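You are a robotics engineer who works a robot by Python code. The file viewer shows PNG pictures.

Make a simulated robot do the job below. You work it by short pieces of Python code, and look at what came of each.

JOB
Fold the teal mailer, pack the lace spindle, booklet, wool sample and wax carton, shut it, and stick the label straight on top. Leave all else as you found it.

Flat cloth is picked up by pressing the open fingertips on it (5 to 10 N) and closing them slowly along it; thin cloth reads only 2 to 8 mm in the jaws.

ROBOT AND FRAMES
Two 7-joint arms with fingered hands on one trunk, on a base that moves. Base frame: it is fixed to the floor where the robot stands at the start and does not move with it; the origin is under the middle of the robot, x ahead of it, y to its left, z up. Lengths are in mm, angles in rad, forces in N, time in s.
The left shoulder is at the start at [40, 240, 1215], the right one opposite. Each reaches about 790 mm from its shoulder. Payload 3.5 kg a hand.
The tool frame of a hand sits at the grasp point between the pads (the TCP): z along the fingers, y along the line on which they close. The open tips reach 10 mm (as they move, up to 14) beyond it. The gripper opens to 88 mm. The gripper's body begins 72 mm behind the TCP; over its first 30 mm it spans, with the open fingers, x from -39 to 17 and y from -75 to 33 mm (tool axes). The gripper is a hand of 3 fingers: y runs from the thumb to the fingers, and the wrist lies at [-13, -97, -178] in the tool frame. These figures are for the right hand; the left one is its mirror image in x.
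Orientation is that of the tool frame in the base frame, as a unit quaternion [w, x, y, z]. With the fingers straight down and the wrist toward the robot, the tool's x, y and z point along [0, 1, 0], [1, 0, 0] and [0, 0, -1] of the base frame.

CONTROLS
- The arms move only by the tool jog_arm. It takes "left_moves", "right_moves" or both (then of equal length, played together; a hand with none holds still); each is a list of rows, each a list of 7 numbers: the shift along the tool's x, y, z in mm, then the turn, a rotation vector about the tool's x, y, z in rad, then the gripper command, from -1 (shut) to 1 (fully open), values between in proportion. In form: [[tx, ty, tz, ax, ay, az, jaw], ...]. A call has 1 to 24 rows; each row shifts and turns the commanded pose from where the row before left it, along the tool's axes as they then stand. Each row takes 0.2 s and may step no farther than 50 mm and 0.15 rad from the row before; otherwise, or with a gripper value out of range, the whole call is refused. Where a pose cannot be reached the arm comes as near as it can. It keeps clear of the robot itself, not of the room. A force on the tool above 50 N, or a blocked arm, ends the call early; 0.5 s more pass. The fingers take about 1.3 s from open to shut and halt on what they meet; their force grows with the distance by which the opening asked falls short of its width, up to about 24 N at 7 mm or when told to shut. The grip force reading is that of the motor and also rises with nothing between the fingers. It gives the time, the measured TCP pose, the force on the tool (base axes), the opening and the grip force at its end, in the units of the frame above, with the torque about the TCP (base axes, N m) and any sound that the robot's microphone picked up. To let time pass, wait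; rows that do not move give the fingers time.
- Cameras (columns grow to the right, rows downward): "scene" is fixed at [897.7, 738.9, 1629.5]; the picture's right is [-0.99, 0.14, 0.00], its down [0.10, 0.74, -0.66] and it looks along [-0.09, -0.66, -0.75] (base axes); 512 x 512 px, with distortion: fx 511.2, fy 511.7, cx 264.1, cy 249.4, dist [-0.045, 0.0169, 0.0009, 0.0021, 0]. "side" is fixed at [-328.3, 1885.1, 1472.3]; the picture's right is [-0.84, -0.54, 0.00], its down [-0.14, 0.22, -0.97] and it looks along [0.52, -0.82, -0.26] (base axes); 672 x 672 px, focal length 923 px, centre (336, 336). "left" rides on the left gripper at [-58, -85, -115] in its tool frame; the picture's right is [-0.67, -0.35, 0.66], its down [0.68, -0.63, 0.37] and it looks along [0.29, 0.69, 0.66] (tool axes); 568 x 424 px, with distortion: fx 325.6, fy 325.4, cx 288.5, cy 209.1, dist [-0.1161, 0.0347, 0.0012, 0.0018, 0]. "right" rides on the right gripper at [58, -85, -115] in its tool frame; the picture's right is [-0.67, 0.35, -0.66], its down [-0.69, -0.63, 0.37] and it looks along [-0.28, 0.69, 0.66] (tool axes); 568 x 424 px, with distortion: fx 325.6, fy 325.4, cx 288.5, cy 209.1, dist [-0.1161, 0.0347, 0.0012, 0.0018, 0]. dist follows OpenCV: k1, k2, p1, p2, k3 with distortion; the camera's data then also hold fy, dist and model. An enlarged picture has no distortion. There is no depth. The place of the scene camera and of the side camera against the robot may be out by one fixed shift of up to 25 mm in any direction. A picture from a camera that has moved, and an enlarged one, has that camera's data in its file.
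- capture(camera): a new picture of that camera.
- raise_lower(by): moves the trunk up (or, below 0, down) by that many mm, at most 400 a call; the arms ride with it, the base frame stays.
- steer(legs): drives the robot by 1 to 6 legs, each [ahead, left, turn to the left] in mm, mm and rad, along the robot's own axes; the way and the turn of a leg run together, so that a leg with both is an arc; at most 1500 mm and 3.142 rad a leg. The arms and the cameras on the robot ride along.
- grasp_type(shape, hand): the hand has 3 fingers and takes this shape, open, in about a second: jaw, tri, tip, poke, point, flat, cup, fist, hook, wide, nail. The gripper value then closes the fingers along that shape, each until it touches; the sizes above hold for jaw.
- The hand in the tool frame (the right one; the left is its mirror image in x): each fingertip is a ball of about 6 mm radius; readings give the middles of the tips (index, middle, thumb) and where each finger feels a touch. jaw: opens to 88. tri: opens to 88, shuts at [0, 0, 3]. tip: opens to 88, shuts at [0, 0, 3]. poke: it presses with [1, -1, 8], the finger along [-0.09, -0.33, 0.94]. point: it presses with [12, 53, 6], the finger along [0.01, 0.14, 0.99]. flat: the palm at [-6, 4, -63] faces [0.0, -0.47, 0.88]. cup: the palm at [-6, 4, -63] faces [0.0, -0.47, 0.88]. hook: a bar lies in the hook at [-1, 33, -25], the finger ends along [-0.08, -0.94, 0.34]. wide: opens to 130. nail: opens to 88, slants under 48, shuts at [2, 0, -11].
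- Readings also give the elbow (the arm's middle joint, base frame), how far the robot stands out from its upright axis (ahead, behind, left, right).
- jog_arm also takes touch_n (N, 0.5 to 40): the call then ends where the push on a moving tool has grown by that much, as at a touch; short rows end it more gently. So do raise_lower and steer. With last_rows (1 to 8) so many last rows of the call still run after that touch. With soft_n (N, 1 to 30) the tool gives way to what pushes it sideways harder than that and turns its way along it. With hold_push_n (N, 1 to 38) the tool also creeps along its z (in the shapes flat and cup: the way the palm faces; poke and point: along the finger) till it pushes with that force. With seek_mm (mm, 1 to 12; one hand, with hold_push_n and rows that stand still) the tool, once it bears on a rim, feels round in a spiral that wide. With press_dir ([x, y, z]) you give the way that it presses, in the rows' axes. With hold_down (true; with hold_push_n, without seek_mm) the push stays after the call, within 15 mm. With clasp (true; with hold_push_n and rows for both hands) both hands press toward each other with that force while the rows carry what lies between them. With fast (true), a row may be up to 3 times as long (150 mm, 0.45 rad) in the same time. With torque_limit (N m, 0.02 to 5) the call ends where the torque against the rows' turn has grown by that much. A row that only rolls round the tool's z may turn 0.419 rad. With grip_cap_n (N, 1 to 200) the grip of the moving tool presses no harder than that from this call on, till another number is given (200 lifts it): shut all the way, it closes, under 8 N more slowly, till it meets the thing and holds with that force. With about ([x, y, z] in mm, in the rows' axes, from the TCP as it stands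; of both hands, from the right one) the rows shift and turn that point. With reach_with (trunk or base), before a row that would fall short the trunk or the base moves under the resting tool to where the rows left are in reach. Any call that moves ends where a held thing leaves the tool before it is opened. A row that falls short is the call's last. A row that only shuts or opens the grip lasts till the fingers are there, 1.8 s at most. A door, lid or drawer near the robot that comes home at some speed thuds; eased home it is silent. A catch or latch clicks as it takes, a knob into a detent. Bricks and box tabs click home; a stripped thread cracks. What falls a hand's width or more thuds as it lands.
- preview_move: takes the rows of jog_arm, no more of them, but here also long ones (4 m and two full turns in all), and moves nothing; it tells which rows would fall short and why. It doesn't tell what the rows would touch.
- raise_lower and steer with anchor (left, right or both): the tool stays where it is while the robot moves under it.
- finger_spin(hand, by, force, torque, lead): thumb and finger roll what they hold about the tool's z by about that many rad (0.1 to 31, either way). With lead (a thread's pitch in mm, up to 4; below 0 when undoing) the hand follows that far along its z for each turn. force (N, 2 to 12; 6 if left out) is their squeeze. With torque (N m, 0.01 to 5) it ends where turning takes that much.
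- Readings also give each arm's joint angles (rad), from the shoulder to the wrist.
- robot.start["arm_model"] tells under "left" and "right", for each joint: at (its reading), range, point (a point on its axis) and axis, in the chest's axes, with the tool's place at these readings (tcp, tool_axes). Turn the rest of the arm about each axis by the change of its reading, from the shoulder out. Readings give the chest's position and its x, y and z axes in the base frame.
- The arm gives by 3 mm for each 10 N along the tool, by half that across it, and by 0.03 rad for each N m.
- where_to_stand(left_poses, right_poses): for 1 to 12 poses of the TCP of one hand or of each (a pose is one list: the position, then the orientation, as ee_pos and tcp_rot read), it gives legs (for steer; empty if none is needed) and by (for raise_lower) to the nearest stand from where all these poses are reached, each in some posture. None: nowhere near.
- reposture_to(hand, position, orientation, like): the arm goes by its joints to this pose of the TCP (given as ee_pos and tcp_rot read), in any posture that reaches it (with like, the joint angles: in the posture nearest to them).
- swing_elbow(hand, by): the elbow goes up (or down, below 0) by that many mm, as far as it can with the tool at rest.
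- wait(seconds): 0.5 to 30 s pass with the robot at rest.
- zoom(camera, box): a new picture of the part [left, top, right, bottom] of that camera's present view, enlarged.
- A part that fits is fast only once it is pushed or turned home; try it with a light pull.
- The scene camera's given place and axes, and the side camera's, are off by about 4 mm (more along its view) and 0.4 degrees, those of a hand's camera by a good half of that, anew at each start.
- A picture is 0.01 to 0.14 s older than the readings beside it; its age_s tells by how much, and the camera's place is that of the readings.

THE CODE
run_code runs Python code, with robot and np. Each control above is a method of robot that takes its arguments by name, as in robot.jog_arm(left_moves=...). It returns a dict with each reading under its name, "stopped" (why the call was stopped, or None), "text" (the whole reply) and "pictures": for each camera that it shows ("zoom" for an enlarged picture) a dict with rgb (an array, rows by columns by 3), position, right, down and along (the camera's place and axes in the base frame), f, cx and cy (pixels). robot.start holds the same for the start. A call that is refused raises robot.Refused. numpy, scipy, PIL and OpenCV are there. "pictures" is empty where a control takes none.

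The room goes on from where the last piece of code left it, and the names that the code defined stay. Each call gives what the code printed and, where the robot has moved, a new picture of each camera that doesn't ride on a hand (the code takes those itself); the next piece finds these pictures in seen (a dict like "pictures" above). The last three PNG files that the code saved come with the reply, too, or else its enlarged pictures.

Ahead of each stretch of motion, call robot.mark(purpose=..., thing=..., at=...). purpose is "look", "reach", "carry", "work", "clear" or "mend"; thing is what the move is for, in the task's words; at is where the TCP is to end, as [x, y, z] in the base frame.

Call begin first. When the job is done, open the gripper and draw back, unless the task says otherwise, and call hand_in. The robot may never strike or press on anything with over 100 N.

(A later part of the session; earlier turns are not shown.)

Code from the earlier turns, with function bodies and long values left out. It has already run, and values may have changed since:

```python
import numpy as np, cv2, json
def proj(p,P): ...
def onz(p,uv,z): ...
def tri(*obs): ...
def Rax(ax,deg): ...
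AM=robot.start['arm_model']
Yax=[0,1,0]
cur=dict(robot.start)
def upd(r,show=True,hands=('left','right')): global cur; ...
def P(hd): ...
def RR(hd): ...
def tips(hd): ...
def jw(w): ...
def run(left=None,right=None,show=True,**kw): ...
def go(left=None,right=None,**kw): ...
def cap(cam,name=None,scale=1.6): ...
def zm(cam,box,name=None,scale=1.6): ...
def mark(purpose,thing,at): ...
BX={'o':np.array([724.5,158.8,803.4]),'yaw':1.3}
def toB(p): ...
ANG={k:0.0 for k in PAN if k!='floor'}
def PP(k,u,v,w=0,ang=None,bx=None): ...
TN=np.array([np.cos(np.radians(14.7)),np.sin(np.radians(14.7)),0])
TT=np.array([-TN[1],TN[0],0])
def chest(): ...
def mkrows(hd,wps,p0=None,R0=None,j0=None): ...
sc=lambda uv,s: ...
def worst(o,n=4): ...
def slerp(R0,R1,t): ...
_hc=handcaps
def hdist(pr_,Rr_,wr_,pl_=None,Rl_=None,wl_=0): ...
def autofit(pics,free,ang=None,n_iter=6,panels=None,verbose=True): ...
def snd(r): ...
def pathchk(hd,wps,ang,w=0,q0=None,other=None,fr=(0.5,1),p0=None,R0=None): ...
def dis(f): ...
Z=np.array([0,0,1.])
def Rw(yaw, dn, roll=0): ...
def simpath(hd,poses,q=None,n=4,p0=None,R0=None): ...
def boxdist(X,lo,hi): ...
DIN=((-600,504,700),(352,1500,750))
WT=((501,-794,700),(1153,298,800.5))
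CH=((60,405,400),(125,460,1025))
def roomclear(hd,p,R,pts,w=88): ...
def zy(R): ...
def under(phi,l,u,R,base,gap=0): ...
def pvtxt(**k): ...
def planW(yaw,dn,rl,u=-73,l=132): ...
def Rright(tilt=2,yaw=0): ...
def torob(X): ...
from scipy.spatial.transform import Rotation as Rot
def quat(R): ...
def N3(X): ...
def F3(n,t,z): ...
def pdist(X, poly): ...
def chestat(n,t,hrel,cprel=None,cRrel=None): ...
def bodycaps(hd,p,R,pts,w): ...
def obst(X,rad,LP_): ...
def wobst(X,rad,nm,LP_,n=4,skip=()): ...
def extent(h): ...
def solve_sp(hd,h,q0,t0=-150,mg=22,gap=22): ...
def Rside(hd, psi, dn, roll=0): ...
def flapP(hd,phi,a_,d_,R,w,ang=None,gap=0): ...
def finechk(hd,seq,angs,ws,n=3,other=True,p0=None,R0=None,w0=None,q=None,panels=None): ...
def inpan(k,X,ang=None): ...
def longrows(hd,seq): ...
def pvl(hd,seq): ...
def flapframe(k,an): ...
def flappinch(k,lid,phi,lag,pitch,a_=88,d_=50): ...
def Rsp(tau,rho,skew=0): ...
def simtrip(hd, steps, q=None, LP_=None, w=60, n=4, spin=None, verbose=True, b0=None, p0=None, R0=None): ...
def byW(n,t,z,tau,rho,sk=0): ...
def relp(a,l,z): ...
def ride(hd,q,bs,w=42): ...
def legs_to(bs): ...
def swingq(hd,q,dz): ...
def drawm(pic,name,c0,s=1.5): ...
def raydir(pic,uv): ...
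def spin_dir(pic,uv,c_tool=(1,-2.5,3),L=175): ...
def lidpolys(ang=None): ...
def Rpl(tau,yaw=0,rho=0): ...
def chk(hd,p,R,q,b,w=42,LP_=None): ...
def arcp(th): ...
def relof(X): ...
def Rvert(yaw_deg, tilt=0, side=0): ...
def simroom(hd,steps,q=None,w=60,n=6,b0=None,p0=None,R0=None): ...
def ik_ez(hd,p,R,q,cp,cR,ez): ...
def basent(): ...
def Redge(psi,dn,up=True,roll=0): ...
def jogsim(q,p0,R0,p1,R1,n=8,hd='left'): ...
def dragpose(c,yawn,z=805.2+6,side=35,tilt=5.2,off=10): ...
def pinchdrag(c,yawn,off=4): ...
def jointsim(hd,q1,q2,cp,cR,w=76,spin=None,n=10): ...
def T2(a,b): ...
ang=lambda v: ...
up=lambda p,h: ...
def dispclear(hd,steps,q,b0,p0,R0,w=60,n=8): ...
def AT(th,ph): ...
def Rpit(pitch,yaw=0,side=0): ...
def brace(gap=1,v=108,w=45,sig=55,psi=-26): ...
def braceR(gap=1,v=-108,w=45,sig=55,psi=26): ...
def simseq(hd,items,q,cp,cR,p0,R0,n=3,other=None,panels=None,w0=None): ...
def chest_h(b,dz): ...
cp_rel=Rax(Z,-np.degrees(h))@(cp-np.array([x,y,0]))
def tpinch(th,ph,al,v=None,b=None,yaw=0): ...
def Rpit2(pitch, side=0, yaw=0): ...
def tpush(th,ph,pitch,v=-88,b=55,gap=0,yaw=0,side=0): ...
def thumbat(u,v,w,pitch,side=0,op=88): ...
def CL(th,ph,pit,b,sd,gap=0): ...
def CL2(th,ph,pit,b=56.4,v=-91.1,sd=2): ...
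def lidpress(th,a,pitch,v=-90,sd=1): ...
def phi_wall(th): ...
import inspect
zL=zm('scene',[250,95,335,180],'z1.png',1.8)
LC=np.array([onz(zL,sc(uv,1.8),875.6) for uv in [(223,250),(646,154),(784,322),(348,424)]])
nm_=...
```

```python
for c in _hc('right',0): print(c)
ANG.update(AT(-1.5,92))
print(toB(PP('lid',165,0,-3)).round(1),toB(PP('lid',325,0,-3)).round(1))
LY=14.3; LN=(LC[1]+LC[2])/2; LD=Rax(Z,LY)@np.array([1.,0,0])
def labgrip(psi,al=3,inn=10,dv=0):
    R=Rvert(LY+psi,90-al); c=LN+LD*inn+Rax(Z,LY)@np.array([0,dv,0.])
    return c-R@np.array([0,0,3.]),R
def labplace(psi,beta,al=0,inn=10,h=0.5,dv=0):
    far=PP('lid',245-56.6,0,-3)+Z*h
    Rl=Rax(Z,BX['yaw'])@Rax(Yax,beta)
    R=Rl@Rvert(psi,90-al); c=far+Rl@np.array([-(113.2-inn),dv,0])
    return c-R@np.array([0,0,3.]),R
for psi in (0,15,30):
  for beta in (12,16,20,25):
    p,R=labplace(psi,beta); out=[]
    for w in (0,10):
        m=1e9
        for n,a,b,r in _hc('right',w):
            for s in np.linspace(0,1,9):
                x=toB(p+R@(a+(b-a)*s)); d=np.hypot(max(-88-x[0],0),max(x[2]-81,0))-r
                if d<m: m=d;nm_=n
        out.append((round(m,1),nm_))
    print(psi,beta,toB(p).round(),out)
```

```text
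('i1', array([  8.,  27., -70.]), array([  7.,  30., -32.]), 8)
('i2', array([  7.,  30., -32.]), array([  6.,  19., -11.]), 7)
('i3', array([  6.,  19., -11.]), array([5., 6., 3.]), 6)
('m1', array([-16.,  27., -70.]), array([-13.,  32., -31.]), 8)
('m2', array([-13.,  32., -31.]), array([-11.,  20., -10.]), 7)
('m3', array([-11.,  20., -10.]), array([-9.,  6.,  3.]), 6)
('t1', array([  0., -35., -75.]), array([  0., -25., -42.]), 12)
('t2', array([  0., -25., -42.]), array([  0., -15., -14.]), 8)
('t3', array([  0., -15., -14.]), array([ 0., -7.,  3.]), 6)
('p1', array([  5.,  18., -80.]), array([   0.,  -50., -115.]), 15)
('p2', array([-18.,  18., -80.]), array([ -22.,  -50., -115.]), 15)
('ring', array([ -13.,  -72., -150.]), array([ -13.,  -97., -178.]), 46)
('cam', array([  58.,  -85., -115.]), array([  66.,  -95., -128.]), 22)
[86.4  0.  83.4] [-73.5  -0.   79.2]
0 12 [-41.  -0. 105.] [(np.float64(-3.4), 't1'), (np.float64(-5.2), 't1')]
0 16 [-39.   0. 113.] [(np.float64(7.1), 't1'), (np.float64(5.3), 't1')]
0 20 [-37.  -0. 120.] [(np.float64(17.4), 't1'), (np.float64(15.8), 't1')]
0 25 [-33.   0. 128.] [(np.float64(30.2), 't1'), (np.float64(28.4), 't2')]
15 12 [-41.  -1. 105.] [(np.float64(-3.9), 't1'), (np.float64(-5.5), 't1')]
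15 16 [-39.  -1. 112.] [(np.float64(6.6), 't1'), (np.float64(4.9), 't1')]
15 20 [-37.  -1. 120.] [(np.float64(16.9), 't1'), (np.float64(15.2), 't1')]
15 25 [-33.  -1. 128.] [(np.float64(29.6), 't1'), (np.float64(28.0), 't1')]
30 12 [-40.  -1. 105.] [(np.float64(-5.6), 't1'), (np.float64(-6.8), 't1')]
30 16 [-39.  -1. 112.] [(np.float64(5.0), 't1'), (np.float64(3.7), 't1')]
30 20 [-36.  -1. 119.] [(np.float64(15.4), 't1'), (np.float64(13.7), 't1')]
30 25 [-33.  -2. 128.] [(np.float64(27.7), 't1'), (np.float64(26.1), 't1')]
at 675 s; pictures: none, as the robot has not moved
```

```python
def ride(pR,b_from,b_to):
    c0,R0=chestat(*b_from); c1,R1=chestat(*b_to); M=R1@R0.T
    return c1+M@(pR[0]-c0),M@pR[1]
cp_,cR_=chest(); x,y,h=cur['robot x, y, heading']
Rh=Rax(Z,np.degrees(h)); cp_rel=Rh.T@(cp_-np.array([x,y,0])); cR_rel=Rh.T@cR_
b0=basent()
def plan(psi,b1,b2,verbose=True):
    g=labgrip(psi); pre=(g[0]-g[1][:,2]*60,g[1]); pre0=ride(pre,b1,b0)
    w1=braceR(22,-170,72)
    pl=labplace(psi,17); hov=(pl[0]+Z*25,pl[1])
    lift=(g[0]-LD*25+Z*70,g[1])
    st=[('w1',None,w1),('w2',None,(w1[0]+TT*-70-TN*40+Z*40,slerp(w1[1],pre0[1],0.35))),('pre0',None,pre0),('drive',b1,None),('grip',None,g),('lift',None,lift),('back',b2,None),('hov',None,hov),('place',None,pl)]
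    print('--- psi',psi,b1,b2)
    simtrip('right',st,w=30); simroom('right',st,w=30)
    return st
for psi,b1,b2 in [(15,(70,-290,0),(109,60,-10)),(30,(70,-330,0),(109,40,-6)),(0,(60,-250,-6),(100,120,-20))]:
    plan(psi,b1,b2)
```

```text
--- psi 15 (70, -290, 0) (109, 60, -10)
w1 e 0 [ 0.57  0.57 -0.53  1.59  1.4  -0.78  0.84] tcp [634. -70. 870.] elb [ 280. -348.  949.] wr [ 539. -224.  961.] | ('wrist/card', 243.2) ('m1/wall', 451.0) ('m3/table', 34.9) ('i3/back', -6.4)
w2 e 0 [ 0.18  0.52 -0.28  2.    0.77 -0.57  0.73] tcp [ 594. -140.  910.] elb [ 168. -346.  908.] wr [ 432. -249.  965.] | ('p2/card', 258.6) ('m1/wall', 485.7) ('m3/table', 66.9) ('i3/sR', 56.9)
pre0 e 0 [-0.33  0.41 -0.16  1.74 -0.1   1.09 -0.13] tcp [ 450. -266.  879.] elb [  10. -300.  910.] wr [ 271. -306.  791.] | ('m3/card', 303.4) ('m3/wall', 569.8) ('t3/table', 58.8) ('i3/sR', 167.5)
drive e 0 [-0.33  0.41 -0.16  1.74 -0.1   1.09 -0.13] tcp [ 440. -559.  879.] elb [   6. -638.  910.] wr [ 267. -617.  791.] | ('t3/card', 349.8) ('m3/wall', 693.6) ('t3/plate', 351.7) ('i3/sR', 366.0)
grip e 0 [-0.16  0.37 -0.17  1.63 -0.08  1.02 -0.12] tcp [ 498. -544.  876.] elb [  58. -630.  891.] wr [ 325. -602.  788.] | ('t3/card', 295.3) ('m3/wall', 642.5) ('t2/table', 42.5) ('i3/sR', 534.0)
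lift e 0 [-0.29  0.4  -0.12  1.96  0.02  0.78 -0.06] tcp [ 473. -544.  946.] elb [  19. -640.  906.] wr [ 300. -602.  858.] | ('t3/card', 304.8) ('m3/wall', 648.8) ('t3/table', 63.5) ('i3/sR', 536.5)
back e 0 [-0.29  0.4  -0.12  1.96  0.02  0.78 -0.06] tcp [ 462. -260.  946.] elb [  -2. -275.  906.] wr [ 281. -287.  858.] | ('t3/card', 350.0) ('m3/wall', 669.6) ('t3/plate', 351.8) ('cam/sR', 290.5)
hov e 0 [ 0.61 -0.38 -0.97  1.01  0.95  1.49 -1.77] tcp [613. 154. 943.] elb [259. -55. 934.] wr [417. 182. 899.] | ('t3/card', 384.0) ('i3/wall', 525.0) ('cam/table', 73.1) ('t1/sR', 26.9)
place e 0 [ 0.65 -0.38 -1.03  0.89  0.97  1.58 -1.71] tcp [613. 154. 918.] elb [267. -54. 939.] wr [417. 182. 874.] | ('m3/card', 507.0) ('i3/wall', 525.0) ('cam/table', 48.1) ('t1/front', 2.7)
room [('fore/tab', 66.9), ('fore/tab', 84.8), ('fore/tab', 94.1)]
--- psi 30 (70, -330, 0) (109, 40, -6)
w1 e 0 [ 0.57  0.57 -0.53  1.59  1.4  -0.78  0.84] tcp [634. -70. 870.] elb [ 280. -348.  949.] wr [ 539. -224.  961.] | ('wrist/card', 243.2) ('m1/wall', 451.0) ('m3/table', 34.9) ('i3/back', -6.4)
w2 e 0 [ 0.22  0.63 -0.34  1.93  1.01 -0.43  0.55] tcp [ 594. -140.  910.] elb [ 177. -373.  926.] wr [ 441. -265.  957.] | ('p2/card', 256.9) ('m1/wall', 485.1) ('m3/table', 67.0) ('i3/sR', 56.7)
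pre0 e 0 [-0.19  0.68 -0.4   1.68  0.03  1.22 -0.16] tcp [ 458. -242.  879.] elb [  52. -374.  935.] wr [ 296. -327.  791.] | ('m2/card', 304.0) ('m2/wall', 566.4) ('t3/table', 58.8) ('i3/sR', 160.6)
drive e 0 [-0.19  0.68 -0.4   1.68  0.03  1.22 -0.16] tcp [ 446. -574.  879.] elb [  55. -747.  935.] wr [ 294. -675.  791.] | ('t3/card', 341.5) ('m3/wall', 683.6) ('t3/plate', 343.4) ('i3/sR', 349.9)
grip e 0 [-0.03  0.6  -0.43  1.58  0.05  1.14 -0.14] tcp [ 498. -544.  876.] elb [ 101. -727.  914.] wr [ 346. -646.  788.] | ('t3/card', 295.1) ('m3/wall', 640.5) ('t2/table', 42.5) ('i3/sR', 534.7)
lift e 0 [-0.16  0.68 -0.34  1.91  0.18  0.91 -0.12] tcp [ 474. -544.  946.] elb [  64. -748.  934.] wr [ 321. -646.  858.] | ('t3/card', 304.5) ('m3/wall', 646.7) ('t3/table', 63.5) ('i3/sR', 537.2)
back e 0 [-0.16  0.68 -0.34  1.91  0.18  0.91 -0.12] tcp [ 488. -215.  946.] elb [  59. -375.  934.] wr [ 326. -300.  858.] | ('t3/card', 346.3) ('m3/wall', 651.7) ('t3/table', 116.0) ('t3/sR', 244.6)
hov e 0 [ 0.36 -0.38 -0.73  1.19  0.72  0.98 -1.37] tcp [613. 154. 943.] elb [219. -72. 910.] wr [417. 135. 893.] | ('t3/card', 381.6) ('m3/wall', 525.0) ('p2/table', 105.2) ('t1/sR', 24.9)
place e 0 [ 0.39 -0.37 -0.75  1.08  0.68  1.07 -1.31] tcp [613. 154. 918.] elb [226. -75. 911.] wr [417. 136. 868.] | ('m3/card', 505.8) ('m3/wall', 525.0) ('p2/table', 80.2) ('t1/front', 2.1)
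room [('fore/tab', 62.8), ('fore/tab', 80.0), ('fore/tab', 94.1)]
--- psi 0 (60, -250, -6) (100, 120, -20)
w1 e 0 [ 0.57  0.57 -0.53  1.59  1.4  -0.78  0.84] tcp [634. -70. 870.] elb [ 280. -348.  949.] wr [ 539. -224.  961.] | ('wrist/card', 243.2) ('m1/wall', 451.0) ('m3/table', 34.9) ('i3/back', -6.4)
w2 e 0 [ 0.17  0.47 -0.26  2.03  0.66 -0.65  0.81] tcp [ 594. -140.  910.] elb [ 165. -332.  900.] wr [ 427. -239.  970.] | ('p2/card', 259.5) ('m1/wall', 486.0) ('m3/table', 66.9) ('i3/sR', 57.1)
pre0 e 0 [-0.27  0.16 -0.07  1.72 -0.21  0.97 -0.14] tcp [ 488. -252.  879.] elb [  35. -236.  884.] wr [ 305. -264.  791.] | ('m3/card', 296.7) ('m3/wall', 561.0) ('t3/table', 49.1) ('i3/sR', 161.0)
drive e 0 [-0.27  0.16 -0.07  1.72 -0.21  0.97 -0.14] tcp [ 438. -542.  879.] elb [ -15. -525.  884.] wr [ 256. -554.  791.] | ('t3/rib', 353.4) ('m3/wall', 667.5) ('t3/plate', 355.6) ('cam/sR', 328.1)
grip e 0 [-0.09  0.15 -0.05  1.57 -0.19  0.93 -0.14] tcp [ 498. -543.  876.] elb [  42. -528.  873.] wr [ 315. -554.  788.] | ('t3/card', 295.5) ('m3/wall', 644.8) ('t2/table', 42.5) ('cam/sR', 514.6)
lift e 0 [-0.2   0.16 -0.04  1.91 -0.11  0.66 -0.05] tcp [ 473. -543.  946.] elb [   5. -530.  880.] wr [ 290. -554.  858.] | ('t3/card', 304.9) ('m3/wall', 651.1) ('t3/table', 63.5) ('cam/sR', 517.1)
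back e 0 [-0.2   0.16 -0.04  1.91 -0.11  0.66 -0.05] tcp [ 430. -264.  946.] elb [ -21. -138.  880.] wr [ 250. -231.  858.] | ('t3/card', 356.2) ('i3/wall', 678.4) ('t3/plate', 358.1) ('cam/sR', 268.4)
hov e 3 [ 1.11 -0.38 -1.53  0.84  1.51  2.12 -2.03] tcp [613. 155. 943.] elb [ 304.  -17. 1005.] wr [426. 223. 904.] | ('t3/card', 404.0) ('i3/wall', 523.8) ('cam/table', 66.8) ('t1/front', 26.1)
place e 8 [ 1.07 -0.38 -1.57  0.8   1.53  2.08 -1.95] tcp [613. 155. 918.] elb [298. -18. 997.] wr [422. 215. 883.] | ('m3/card', 508.6) ('i3/wall', 523.8) ('cam/table', 41.8) ('t1/front', 3.3)
room [('fore/tab', 69.6), ('fore/tab', 83.3), ('fore/tab', 94.1)]
at 675 s; pictures: none, as the robot has not moved
```

```python
def plan(psi,b1,b2):
    g=labgrip(psi); pre=(g[0]-g[1][:,2]*60,g[1]); pre0=ride(pre,b1,b0)
    w1=braceR(22,-170,72)
    pl=labplace(psi,17); hov=(pl[0]+Z*25,pl[1])
    lift=(g[0]-LD*25+Z*70,g[1])
    st=[('w1',None,w1),('w2',None,(w1[0]+TT*-70-TN*40+Z*40,slerp(w1[1],pre0[1],0.35))),('pre0',None,pre0),('drive',b1,None),('grip',None,g)]
    q,b_,p_,R_=simtrip('right',st,w=30,verbose=False)
    print('--- psi',psi,b1,b2, 'grip q',q.round(2))
    st2=[('lift',None,lift),('back',b2,None),('hov',None,hov),('place',None,pl)]
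    simtrip('right',st2,w=5,q=q,b0=b_,p0=p_,R0=R_)
    return st+st2
for psi,b1,b2 in [(20,(70,-270,0),(130,170,5)),(20,(70,-270,0),(110,160,20)),(25,(70,-260,-5),(110,190,10)),(20,(70,-270,0),(150,200,-5))]:
    plan(psi,b1,b2)
print(CH,DIN,WT)
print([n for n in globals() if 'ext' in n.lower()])
```

```text
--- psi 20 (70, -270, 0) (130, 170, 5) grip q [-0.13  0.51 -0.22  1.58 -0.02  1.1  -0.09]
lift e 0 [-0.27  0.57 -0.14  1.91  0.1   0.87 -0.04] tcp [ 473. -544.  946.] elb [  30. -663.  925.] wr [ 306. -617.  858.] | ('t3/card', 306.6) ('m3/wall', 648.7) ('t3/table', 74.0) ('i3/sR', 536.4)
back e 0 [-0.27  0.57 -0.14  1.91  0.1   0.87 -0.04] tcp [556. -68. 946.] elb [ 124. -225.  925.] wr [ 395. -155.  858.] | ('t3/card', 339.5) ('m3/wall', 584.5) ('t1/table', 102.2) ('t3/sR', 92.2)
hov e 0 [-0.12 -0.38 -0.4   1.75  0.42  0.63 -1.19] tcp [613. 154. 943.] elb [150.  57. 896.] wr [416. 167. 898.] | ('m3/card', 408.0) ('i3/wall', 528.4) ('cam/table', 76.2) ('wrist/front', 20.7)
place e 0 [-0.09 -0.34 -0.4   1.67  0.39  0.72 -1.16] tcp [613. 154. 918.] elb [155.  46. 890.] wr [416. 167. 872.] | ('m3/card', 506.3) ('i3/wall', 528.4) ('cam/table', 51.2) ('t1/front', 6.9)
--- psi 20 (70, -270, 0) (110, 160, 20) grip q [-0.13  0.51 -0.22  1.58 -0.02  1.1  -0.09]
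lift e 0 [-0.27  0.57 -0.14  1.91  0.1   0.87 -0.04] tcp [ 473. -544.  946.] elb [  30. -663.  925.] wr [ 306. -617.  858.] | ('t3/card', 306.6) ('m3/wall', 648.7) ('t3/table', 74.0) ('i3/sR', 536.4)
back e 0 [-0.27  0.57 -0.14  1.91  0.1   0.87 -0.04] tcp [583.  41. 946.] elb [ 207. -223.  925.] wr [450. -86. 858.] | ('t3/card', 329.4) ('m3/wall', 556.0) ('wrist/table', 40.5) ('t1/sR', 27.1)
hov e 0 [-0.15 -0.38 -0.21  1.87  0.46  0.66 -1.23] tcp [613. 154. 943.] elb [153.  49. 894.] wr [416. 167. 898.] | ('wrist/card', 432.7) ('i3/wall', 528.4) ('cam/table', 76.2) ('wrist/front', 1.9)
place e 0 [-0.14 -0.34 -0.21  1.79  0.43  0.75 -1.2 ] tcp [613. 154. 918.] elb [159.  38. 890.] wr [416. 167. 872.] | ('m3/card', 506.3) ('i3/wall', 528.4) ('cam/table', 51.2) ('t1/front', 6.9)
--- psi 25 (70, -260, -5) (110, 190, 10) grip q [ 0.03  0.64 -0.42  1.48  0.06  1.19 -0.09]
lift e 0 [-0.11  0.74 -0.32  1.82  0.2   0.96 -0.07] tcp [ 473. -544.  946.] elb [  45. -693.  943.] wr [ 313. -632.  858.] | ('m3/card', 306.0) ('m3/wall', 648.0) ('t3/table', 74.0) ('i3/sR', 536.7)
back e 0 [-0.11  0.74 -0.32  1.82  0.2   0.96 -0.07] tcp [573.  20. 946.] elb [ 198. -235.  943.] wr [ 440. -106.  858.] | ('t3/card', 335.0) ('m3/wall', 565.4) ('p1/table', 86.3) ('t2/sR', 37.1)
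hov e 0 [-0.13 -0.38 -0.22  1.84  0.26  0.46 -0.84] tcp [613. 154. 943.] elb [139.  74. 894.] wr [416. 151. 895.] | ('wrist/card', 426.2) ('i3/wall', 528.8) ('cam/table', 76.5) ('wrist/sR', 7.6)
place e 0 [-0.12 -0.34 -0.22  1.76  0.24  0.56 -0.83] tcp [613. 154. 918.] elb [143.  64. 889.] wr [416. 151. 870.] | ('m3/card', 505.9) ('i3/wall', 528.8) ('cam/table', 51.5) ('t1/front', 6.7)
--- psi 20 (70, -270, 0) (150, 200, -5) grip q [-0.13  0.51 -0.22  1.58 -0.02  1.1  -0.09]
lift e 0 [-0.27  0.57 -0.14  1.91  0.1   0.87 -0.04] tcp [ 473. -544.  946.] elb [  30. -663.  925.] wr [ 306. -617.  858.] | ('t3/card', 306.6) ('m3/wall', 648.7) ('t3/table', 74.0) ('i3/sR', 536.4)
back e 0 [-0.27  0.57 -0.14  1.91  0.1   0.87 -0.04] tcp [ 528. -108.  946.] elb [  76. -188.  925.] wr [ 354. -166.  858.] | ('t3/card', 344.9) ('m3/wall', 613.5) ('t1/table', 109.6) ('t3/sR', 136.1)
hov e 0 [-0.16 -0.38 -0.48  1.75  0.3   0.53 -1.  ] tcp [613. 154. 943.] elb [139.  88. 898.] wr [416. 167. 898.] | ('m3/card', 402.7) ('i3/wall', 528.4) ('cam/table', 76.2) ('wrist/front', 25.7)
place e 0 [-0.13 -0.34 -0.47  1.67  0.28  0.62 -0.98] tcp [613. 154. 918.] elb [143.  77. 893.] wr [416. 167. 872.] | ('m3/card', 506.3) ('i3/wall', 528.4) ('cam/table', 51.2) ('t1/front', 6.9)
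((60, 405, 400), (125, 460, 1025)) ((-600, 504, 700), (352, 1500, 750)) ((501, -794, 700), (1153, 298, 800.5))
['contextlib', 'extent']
at 675 s; pictures: none, as the robot has not moved
```

```python
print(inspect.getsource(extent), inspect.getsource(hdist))
def leftpress(u,v=0,h=0,yaw=-30,pitch=72):
    R=Rvert(BX['yaw']+yaw,90-pitch); a=86.4-u
    c=PP('lid',165+a,v,-3)+Z*(6.8+h)
    return c-R@np.array([0,-7,3.]) if pitch>90 else c-R@np.array([2,2,3.]),R
for psi,b1,b2 in [(25,(70,-270,0),(100,150,0)),(25,(70,-270,0),(100,150,10)),(30,(70,-260,0),(100,150,5)),(20,(70,-270,0),(90,160,5))]:
    g=labgrip(psi); pre=(g[0]-g[1][:,2]*60,g[1]); pre0=ride(pre,b1,b0)
    w1=braceR(22,-170,72); w2=(w1[0]+TT*-70-TN*40+Z*40,slerp(w1[1],pre0[1],0.35))
    pl=labplace(psi,17); hov=(pl[0]+Z*25,pl[1]); lift=(g[0]-LD*25+Z*70,g[1])
    print('---',psi,b1,b2)
    pvl('right',[w1,w2,pre0,ride(g,b1,b0),ride(lift,b1,b0),ride(hov,b2,b0),ride(pl,b2,b0)])
    pvl('left',[ride(leftpress(55,50,70),b2,b0),ride(leftpress(55),b2,b0),ride(leftpress(-40),b2,b0)])
```

```text
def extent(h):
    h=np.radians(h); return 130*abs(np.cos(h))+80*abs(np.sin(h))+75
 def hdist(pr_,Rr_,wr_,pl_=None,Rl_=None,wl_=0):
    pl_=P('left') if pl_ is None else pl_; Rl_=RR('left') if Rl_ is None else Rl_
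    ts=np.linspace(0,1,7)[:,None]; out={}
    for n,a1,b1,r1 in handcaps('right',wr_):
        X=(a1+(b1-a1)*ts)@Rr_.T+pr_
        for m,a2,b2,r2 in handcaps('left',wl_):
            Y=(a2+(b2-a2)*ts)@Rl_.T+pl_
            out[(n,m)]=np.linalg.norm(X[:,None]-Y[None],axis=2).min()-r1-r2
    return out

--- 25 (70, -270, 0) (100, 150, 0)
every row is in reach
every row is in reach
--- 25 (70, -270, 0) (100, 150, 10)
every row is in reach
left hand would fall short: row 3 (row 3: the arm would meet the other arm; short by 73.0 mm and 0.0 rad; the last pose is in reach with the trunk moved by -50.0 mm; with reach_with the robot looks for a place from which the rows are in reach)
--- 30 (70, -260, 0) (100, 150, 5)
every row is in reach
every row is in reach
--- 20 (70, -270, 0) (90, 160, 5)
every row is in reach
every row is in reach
at 675 s; pictures: scene, side
```

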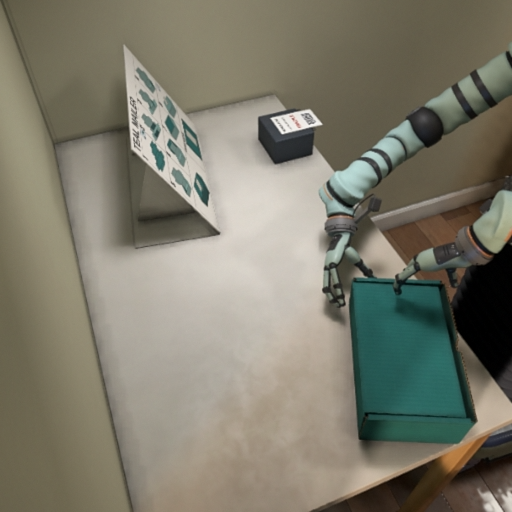

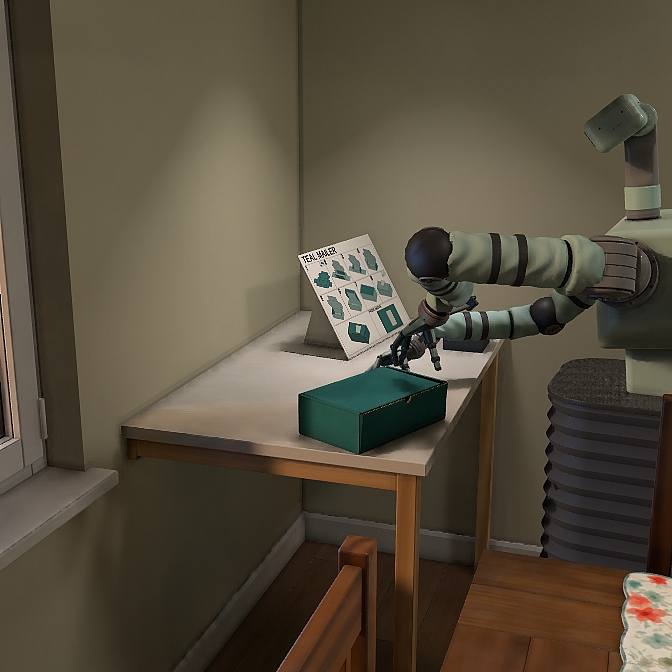

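```python
psi=25; b1=(70,-265,0); b2=(100,150,3)
g=labgrip(psi); pre=(g[0]-g[1][:,2]*65,g[1]); pre0=ride(pre,b1,b0)
w0=braceR(12,-125,50); w1=braceR(22,-175,75); w2=(w1[0]+TT*-70-TN*40+Z*40,slerp(w1[1],pre0[1],0.35))
pl=labplace(psi,17); hov=(pl[0]+Z*25,pl[1]); lift=(g[0]-LD*25+Z*70,g[1])
for yaw,pitch in ((-30,72),(-45,72),(-60,72),(-45,80),(-45,60)):
    lp=leftpress(55,0,0,yaw,pitch)
    print(yaw,pitch,worst(hdist(pl[0],pl[1],5,lp[0],lp[1],5),3))
LYAW,LPIT=-45,72
rdy=leftpress(60,75,85,LYAW,LPIT); rdy0=ride(rdy,b2,b0)
st=[('rdy0',None,rdy0),('drive',b1,None),('back',b2,None),('pin',None,leftpress(55,0,0,LYAW,LPIT)),('near',None,leftpress(-40,0,0,LYAW,LPIT))]
simtrip('left',st,w=10); simroom('left',st,w=10)
st=[('w0',None,w0),('w1',None,w1),('w2',None,w2),('pre0',None,pre0),('drive',b1,None),('grip',None,g),('lift',None,lift),('back',b2,None),('hov',None,hov),('place',None,pl)]
simtrip('right',st,w=40)
print('hov vs rdy',worst(hdist(hov[0],hov[1],5,rdy[0],rdy[1],5),2))
print(toB(P('right')).round(),toB(w0[0]).round(),toB(w1[0]).round(),toB(w2[0]).round(),toB(pre0[0]).round(),'L',toB(P('left')).round(),toB(rdy0[0]).round())
```

```text
-30 72 [('i1/cam', -0.5), ('i2/cam', 3.4), ('p1/cam', 12.6)]
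-45 72 [('i1/cam', 26.0), ('i2/cam', 27.0), ('i3/cam', 34.5)]
-60 72 [('i2/cam', 54.1), ('i1/cam', 54.7), ('i3/cam', 55.4)]
-45 80 [('i1/cam', 25.6), ('i2/cam', 26.6), ('i3/cam', 36.7)]
-45 60 [('i1/cam', 35.3), ('i2/cam', 35.7), ('i3/cam', 38.1)]
rdy0 e 0 [ 1.36  0.52 -0.98  0.95  2.21 -1.02 -0.61] tcp [738. -26. 980.] elb [ 494.  295. 1119.] wr [ 723.  121. 1119.] | ('m2/card', 313.9) ('wrist/wall', 373.6) ('m3/table', 127.4) ('m3/lid', 42.9)
drive e 0 [ 1.36  0.52 -0.98  0.95  2.21 -1.02 -0.61] tcp [ 702. -265.  980.] elb [ 427.   29. 1119.] wr [ 672. -121. 1119.] | ('m3/card', 195.8) ('wrist/wall', 384.5) ('t3/table', 167.3) ('t3/back', 112.1)
back e 0 [ 1.36  0.52 -0.98  0.95  2.21 -1.02 -0.61] tcp [732. 183. 980.] elb [ 441.  462. 1119.] wr [ 694.  326. 1119.] | ('m2/card', 236.7) ('p2/wall', 392.1) ('t3/table', 167.3) ('t3/lid', 81.1)
pin e 0 [ 1.26  0.4  -1.08  1.    2.03 -0.78 -0.61] tcp [695. 117. 895.] elb [ 432.  434. 1073.] wr [ 657.  260. 1034.] | ('m2/card', 430.3) ('p2/wall', 401.2) ('t3/table', 82.2) ('t3/lid', -3.0)
near e 0 [ 1.16  0.71 -1.21  1.58  1.72 -0.59 -0.25] tcp [609. 158. 892.] elb [ 403.  528. 1079.] wr [ 571.  300. 1032.] | ('m2/card', 446.3) ('p2/wall', 450.0) ('t3/table', 79.7) ('t3/lid', -3.0)
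room [('upper/chair', 107.5), ('upper/chair', 108.5), ('upper/chair', 113.2)]
w0 e 0 [ 0.6   0.43 -0.56  1.49  1.28 -0.75  0.84] tcp [643. -25. 848.] elb [ 293. -310.  936.] wr [ 548. -179.  940.] | ('wrist/card', 245.2) ('m1/wall', 446.6) ('m3/table', 29.5) ('i3/back', -6.2)
w1 e 0 [ 0.56  0.57 -0.51  1.6   1.41 -0.8   0.84] tcp [632. -75. 873.] elb [ 277. -350.  948.] wr [ 537. -229.  964.] | ('p2/card', 247.6) ('m1/wall', 464.1) ('m3/table', 38.8) ('i3/sR', 2.8)
w2 e 0 [ 0.2   0.6  -0.3   1.97  0.95 -0.49  0.6 ] tcp [ 592. -145.  913.] elb [ 170. -365.  920.] wr [ 436. -264.  963.] | ('p2/card', 257.9) ('m1/wall', 485.3) ('m3/table', 70.6) ('i3/sR', 60.7)
pre0 e 0 [-0.26  0.69 -0.26  1.63 -0.    1.29 -0.11] tcp [ 445. -303.  879.] elb [  32. -375.  943.] wr [ 276. -374.  792.] | ('m3/card', 299.7) ('m3/wall', 568.3) ('t3/table', 65.9) ('i3/sR', 179.7)
drive e 0 [-0.26  0.69 -0.26  1.63 -0.    1.29 -0.11] tcp [ 439. -571.  879.] elb [  36. -686.  943.] wr [ 279. -659.  792.] | ('t3/card', 348.5) ('m3/wall', 695.8) ('t3/plate', 350.4) ('i3/sR', 395.8)
grip e 0 [-0.09  0.62 -0.3   1.53  0.02  1.19 -0.09] tcp [ 498. -544.  876.] elb [  86. -670.  921.] wr [ 338. -632.  788.] | ('t3/card', 294.8) ('m3/wall', 640.9) ('t2/table', 39.0) ('i3/sR', 534.4)
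lift e 0 [-0.23  0.7  -0.2   1.87  0.16  0.97 -0.05] tcp [ 473. -544.  946.] elb [  45. -691.  944.] wr [ 313. -632.  858.] | ('t3/card', 304.0) ('m3/wall', 647.1) ('t3/table', 59.3) ('i3/sR', 537.1)
back e 0 [-0.23  0.7  -0.2   1.87  0.16  0.97 -0.05] tcp [ 518. -108.  946.] elb [  97. -276.  944.] wr [ 361. -203.  858.] | ('t3/card', 342.8) ('m3/wall', 621.5) ('t2/table', 108.1) ('t3/sR', 135.9)
hov e 0 [ 0.02 -0.38 -0.36  1.63  0.42  0.58 -1.08] tcp [613. 154. 943.] elb [152.  38. 893.] wr [416. 151. 895.] | ('t3/card', 407.7) ('m3/wall', 524.4) ('cam/table', 76.5) ('wrist/front', 21.3)
place e 0 [ 0.05 -0.34 -0.36  1.55  0.39  0.68 -1.05] tcp [613. 154. 918.] elb [157.  27. 889.] wr [416. 151. 870.] | ('m3/card', 506.2) ('m3/wall', 524.4) ('cam/table', 51.5) ('t1/front', 0.4)
hov vs rdy [('i3/i3', 104.5), ('i3/t3', 105.9)]
[  71. -138.   41.] [  65. -150.   45.] [  76. -200.   69.] [  70. -280.  109.] [   4. -486.   76.] L [-39. -95. 119.] [ 152. -110.  177.]
at 675 s; pictures: none, as the robot has not moved
```

```python
LYAW,LPIT=-50,65; b2=(112,150,3)
rdy=leftpress(55,80,85,LYAW,LPIT); rdy0=ride(rdy,b2,b0)
Rr=mkrows('right',[(w0[0],w0[1],None,-1),(w1[0],w1[1],None,-2),(w2[0],w2[1],jw(60),-4),(pre0[0],pre0[1],jw(36),-8)])
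Ll=mkrows('left',[(P('left')+Z*25+TN*10,None,None,-2),(rdy0[0],rdy0[1],jw(2),-(len(Rr)-2))])
print(len(Rr),len(Ll))
print(robot.preview_move(left_moves=Ll,right_moves=Rr)['text'].split('\n')[0])
# hand-hand distance on the way
def poses(hd,rows):
    p,R=P(hd),RR(hd); o=[]
    for r_ in rows:
        p=p+R@np.array(r_[:3]); R=R@Rot.from_rotvec(r_[3:6]).as_matrix(); o.append((p,R))
    return o
hh=min(min(hdist(a[0],a[1],80,b[0],b[1],80).values()) for a,b in zip(poses('right',Rr),poses('left',Ll)))
print('hand-hand',hh)
if hh>20:
    mark('reach','label',pre0[0])
    r=run(left=Ll,right=Rr)
    print(N3(np.array(cur['right_elbow'])).round(),N3(np.array(cur['left_elbow'])).round(),cur['right_joint angles'],cur['stands out'],chest()[0])
```

```text
17 17
every row is in reach
hand-hand 102.86904477627145
t 679.8 stopped: None
 left pos [708.4, 168.3, 978.8] F [-0.2, 0.2, -0.5] T [-0.01, 0.0, 0.0] w 2.2 g 0.0
 right pos [506.2, -181.6, 880.1] F [-0.1, 0.0, -0.5] T [0.02, 0.0, 0.01] w 35.8 g 0.0
  left joints allow a turn about the tool's z of: [0.349, -0.524]
  right joints allow a turn about the tool's z of: [1.396, -2.618]
  stops so far: 1, the hardest at 52 N
[  27. -369.  945.] [ 490.  319. 1114.] [-0.283, 0.649, -0.216, 1.639, -0.054, 1.274, -0.068] [653.0, 244.0, 386.0, 485.0] [ 103.6   69.3 1175.5]
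at 680 s; pictures: scene, side
```

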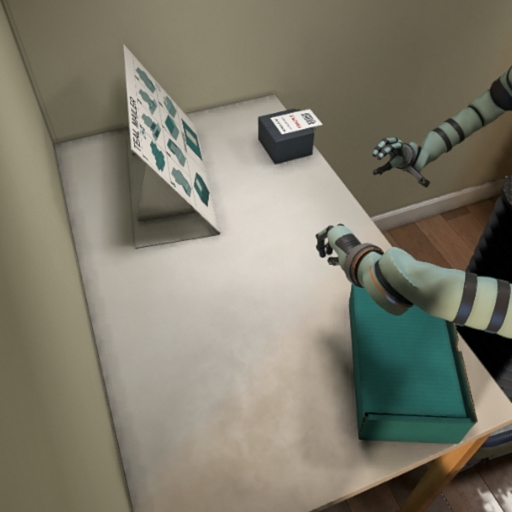

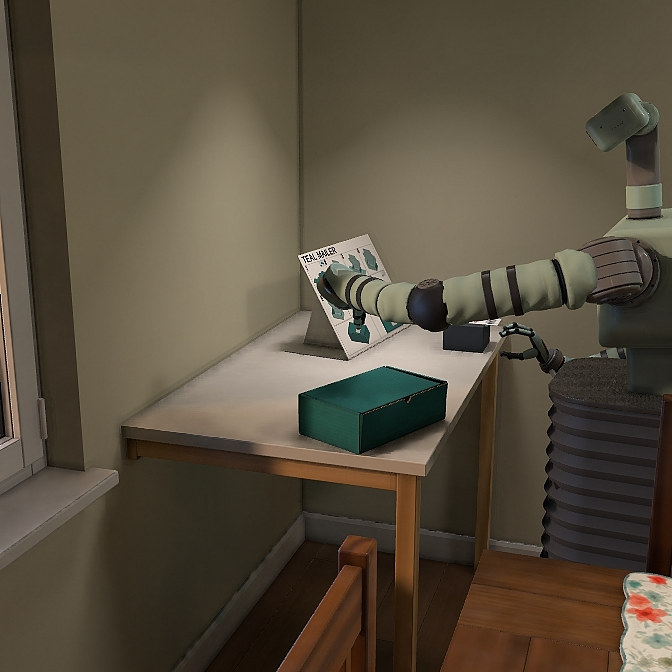

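```python
b1=(70,-257,0)
lg=legs_to([b1]); print(lg)
mark('reach','label',ride((P('right'),RR('right')),basent(),b1)[0])
r=robot.steer(legs=lg); upd(r)
print(basent(),N3(P('right')).round(1),N3(np.array(cur['right_elbow'])).round())
PR=cap('right','pr.png',1.6)
zL=zm('scene',[250,85,355,190],'z1.png',1.8)
zD=zm('side',[440,295,530,365],'z3.png',1.3)
```

```text
[[-23.84666868115826, -298.44405826251045, 0.10356340004316641]]
t 682.5 stopped: None
 left pos [731.7, -65.2, 979.5] F [-0.2, -0.2, -0.4] T [-0.03, 0.02, -0.01] w 2.2 g 0.0
 right pos [567.2, -435.3, 878.9] F [0.7, 0.3, -0.1] T [-0.03, 0.01, -0.04] w 35.8 g 0.0
  stops so far: 1, the hardest at 52 N
[  71.97 -258.84   -0.09] [ 438.2 -565.   878.9] [  29. -677.  941.]
at 682 s; pictures: scene, side, pr.png, z1.png, z3.png
```

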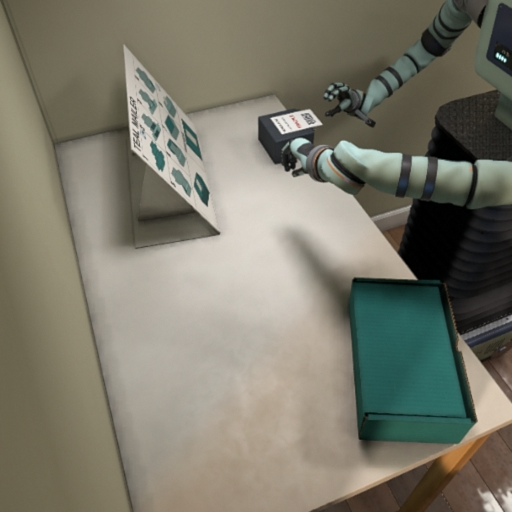

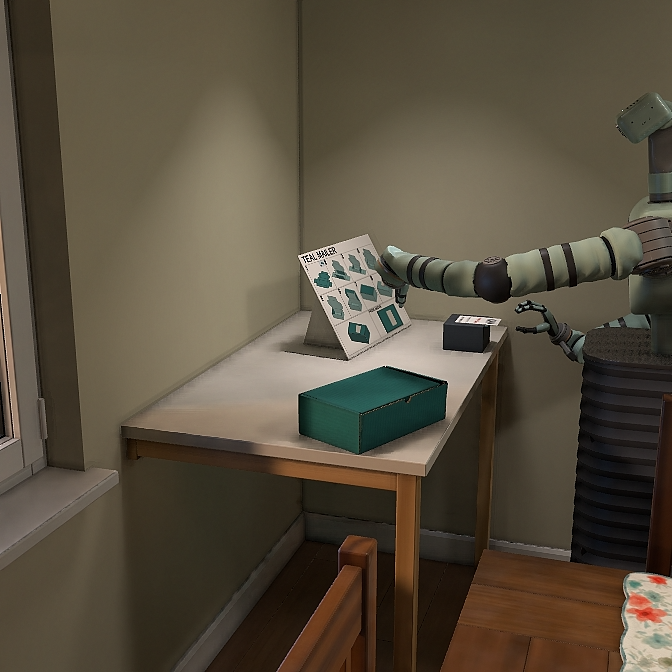

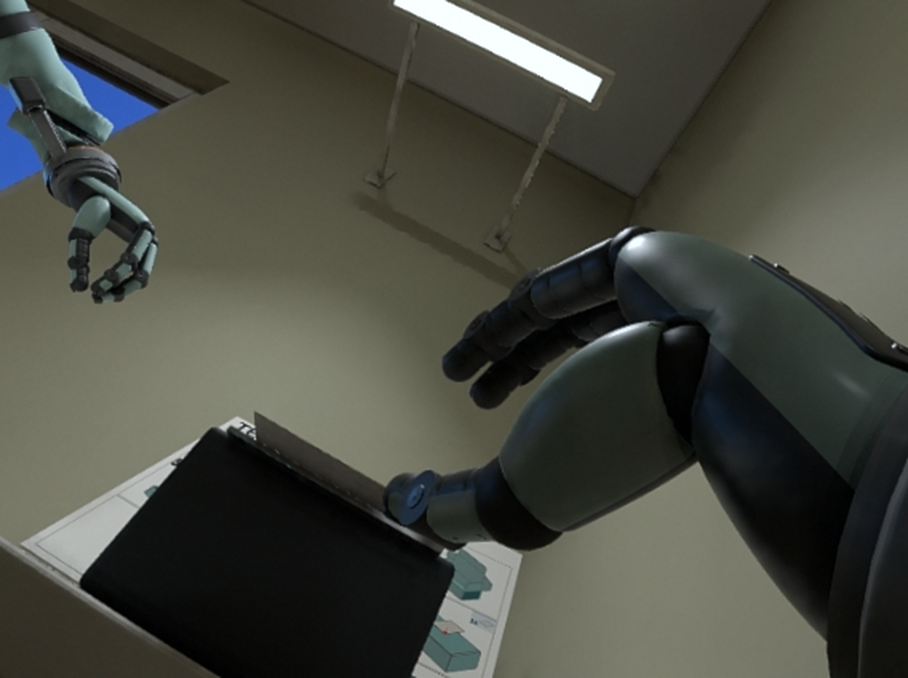

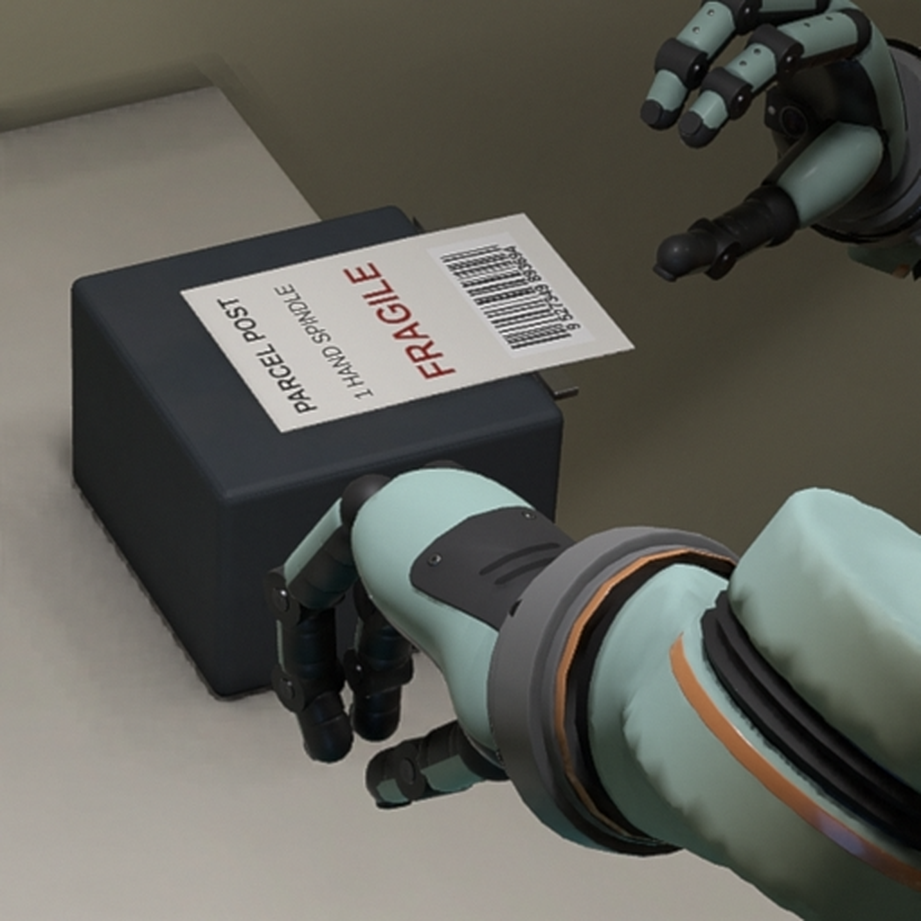

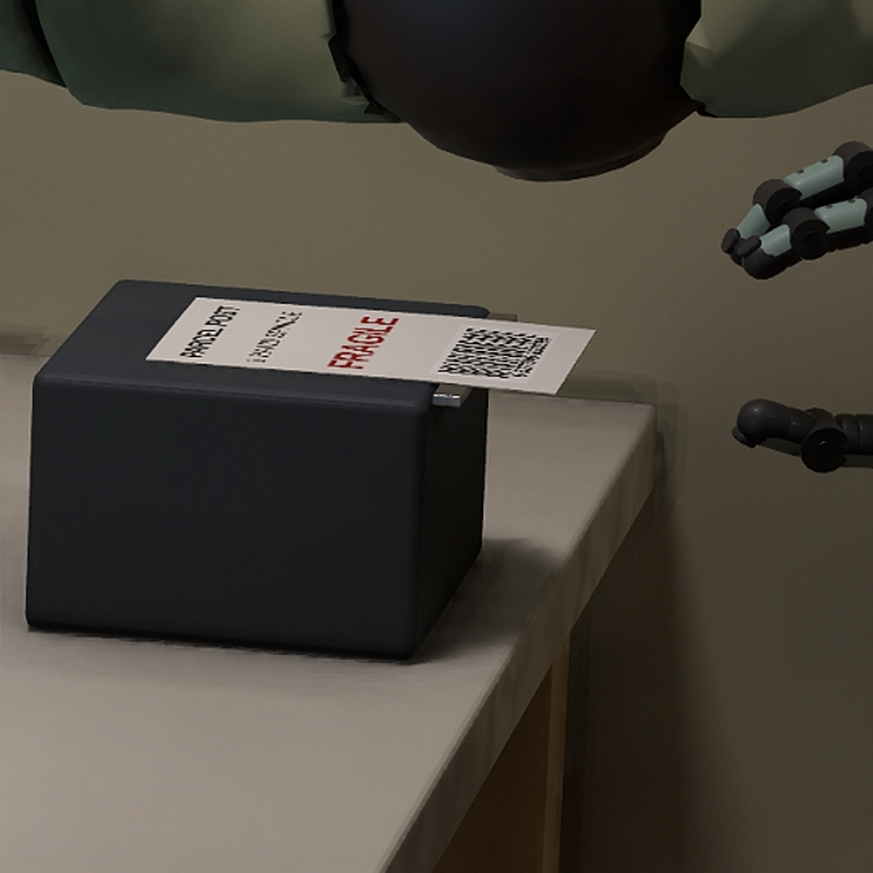

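```python
o1=[(181,293),(524,213),(634,348),(282,432)]; o2=[(197,297),(597,329),(555,394),(146,360)]
for a,b in zip(o1,o2):
    X,e=tri((zL,sc(a,1.8)),(zD,sc(b,1.3))); print(N3(X).round(1),e)
X,e=tri((zL,sc(o1[2],1.8)),(zD,sc(o2[2],1.3)),(PR,sc((255,412),1.6))); print('3cam',N3(X).round(1),e)
X,e=tri((zL,sc(o1[2],1.8)),(PR,sc((255,412),1.6))); print('scene+hand',N3(X).round(1),e)
X,e=tri((zD,sc(o2[2],1.3)),(PR,sc((255,412),1.6))); print('side+hand',N3(X).round(1),e)
X,e=tri((zL,sc((675,254),1.8)),(zD,sc((757,420),1.3))); print('thumb',N3(X).round(1),e,[N3(t).round(1) for t in tips('right')])
X,e=tri((zL,sc((578,391),1.8)),(zD,sc((461,397),1.3))); print('bar',N3(X).round(1),e)
print(proj(PR,np.array(tips('right')))*1.6)
```

```text
[ 604.5 -581.3  875.8] [0.1, 0.1]
[ 490.5 -581.6  875.4] [0.0, 0.0]
[ 490.9 -505.5  875.1] [0.1, 0.1]
[ 604.5 -505.7  875.6] [0.2, 0.2]
3cam [ 490.9 -502.6  877.3] [1.4, 1.6, 1.9]
scene+hand [ 493.6 -500.9  879.8] [0.8, 0.8]
side+hand [ 489.9 -502.2  877.4] [1.6, 1.6]
thumb [ 442.9 -569.6  856. ] [0.3, 0.3] [array([ 439.3, -558.5,  902.3]), array([ 446.2, -571.7,  902.7]), array([ 440.2, -563.5,  853.7])]
bar [ 515.  -493.2  874.9] [0.4, 0.4]
[[447.9  369.52]
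 [477.6  399.51]
 [389.98 507.71]]
at 682 s; pictures: none, as the robot has not moved
```

```python
Rg=Rvert(14.5+psi,90-1); cg=F3(500.5,-541.5,875.3); pg=cg-Rg@np.array([0,0,3.])
mark('reach','label',pg)
r=go(right=[(pg-Rg[:,2]*18,Rg,jw(24),-3),(pg,Rg,jw(18),-2)])
print([N3(t).round(1) for t in tips('right')])
zD=zm('side',[455,300,525,350],'z3.png',1.3)
PR=cap('right','pr.png',1.6)
```

```text
t 684.1 stopped: None
 left pos [731.6, -64.8, 979.5] F [0.7, 0.0, -0.6] T [0.0, 0.0, -0.01] w 2.2 g 0.0
 right pos [620.9, -397.7, 876.7] F [0.8, 0.0, 0.0] T [0.02, 0.02, 0.0] w 16.7 g 0.1
  right joints allow a turn about the tool's z of: [1.396, -2.618]
  stops so far: 1, the hardest at 52 N
[array([ 499.5, -536.4,  886.9]), array([ 505.9, -549.5,  890.4]), array([ 499.5, -540.9,  868.1])]
at 684 s; pictures: scene, side, z3.png, pr.png
```

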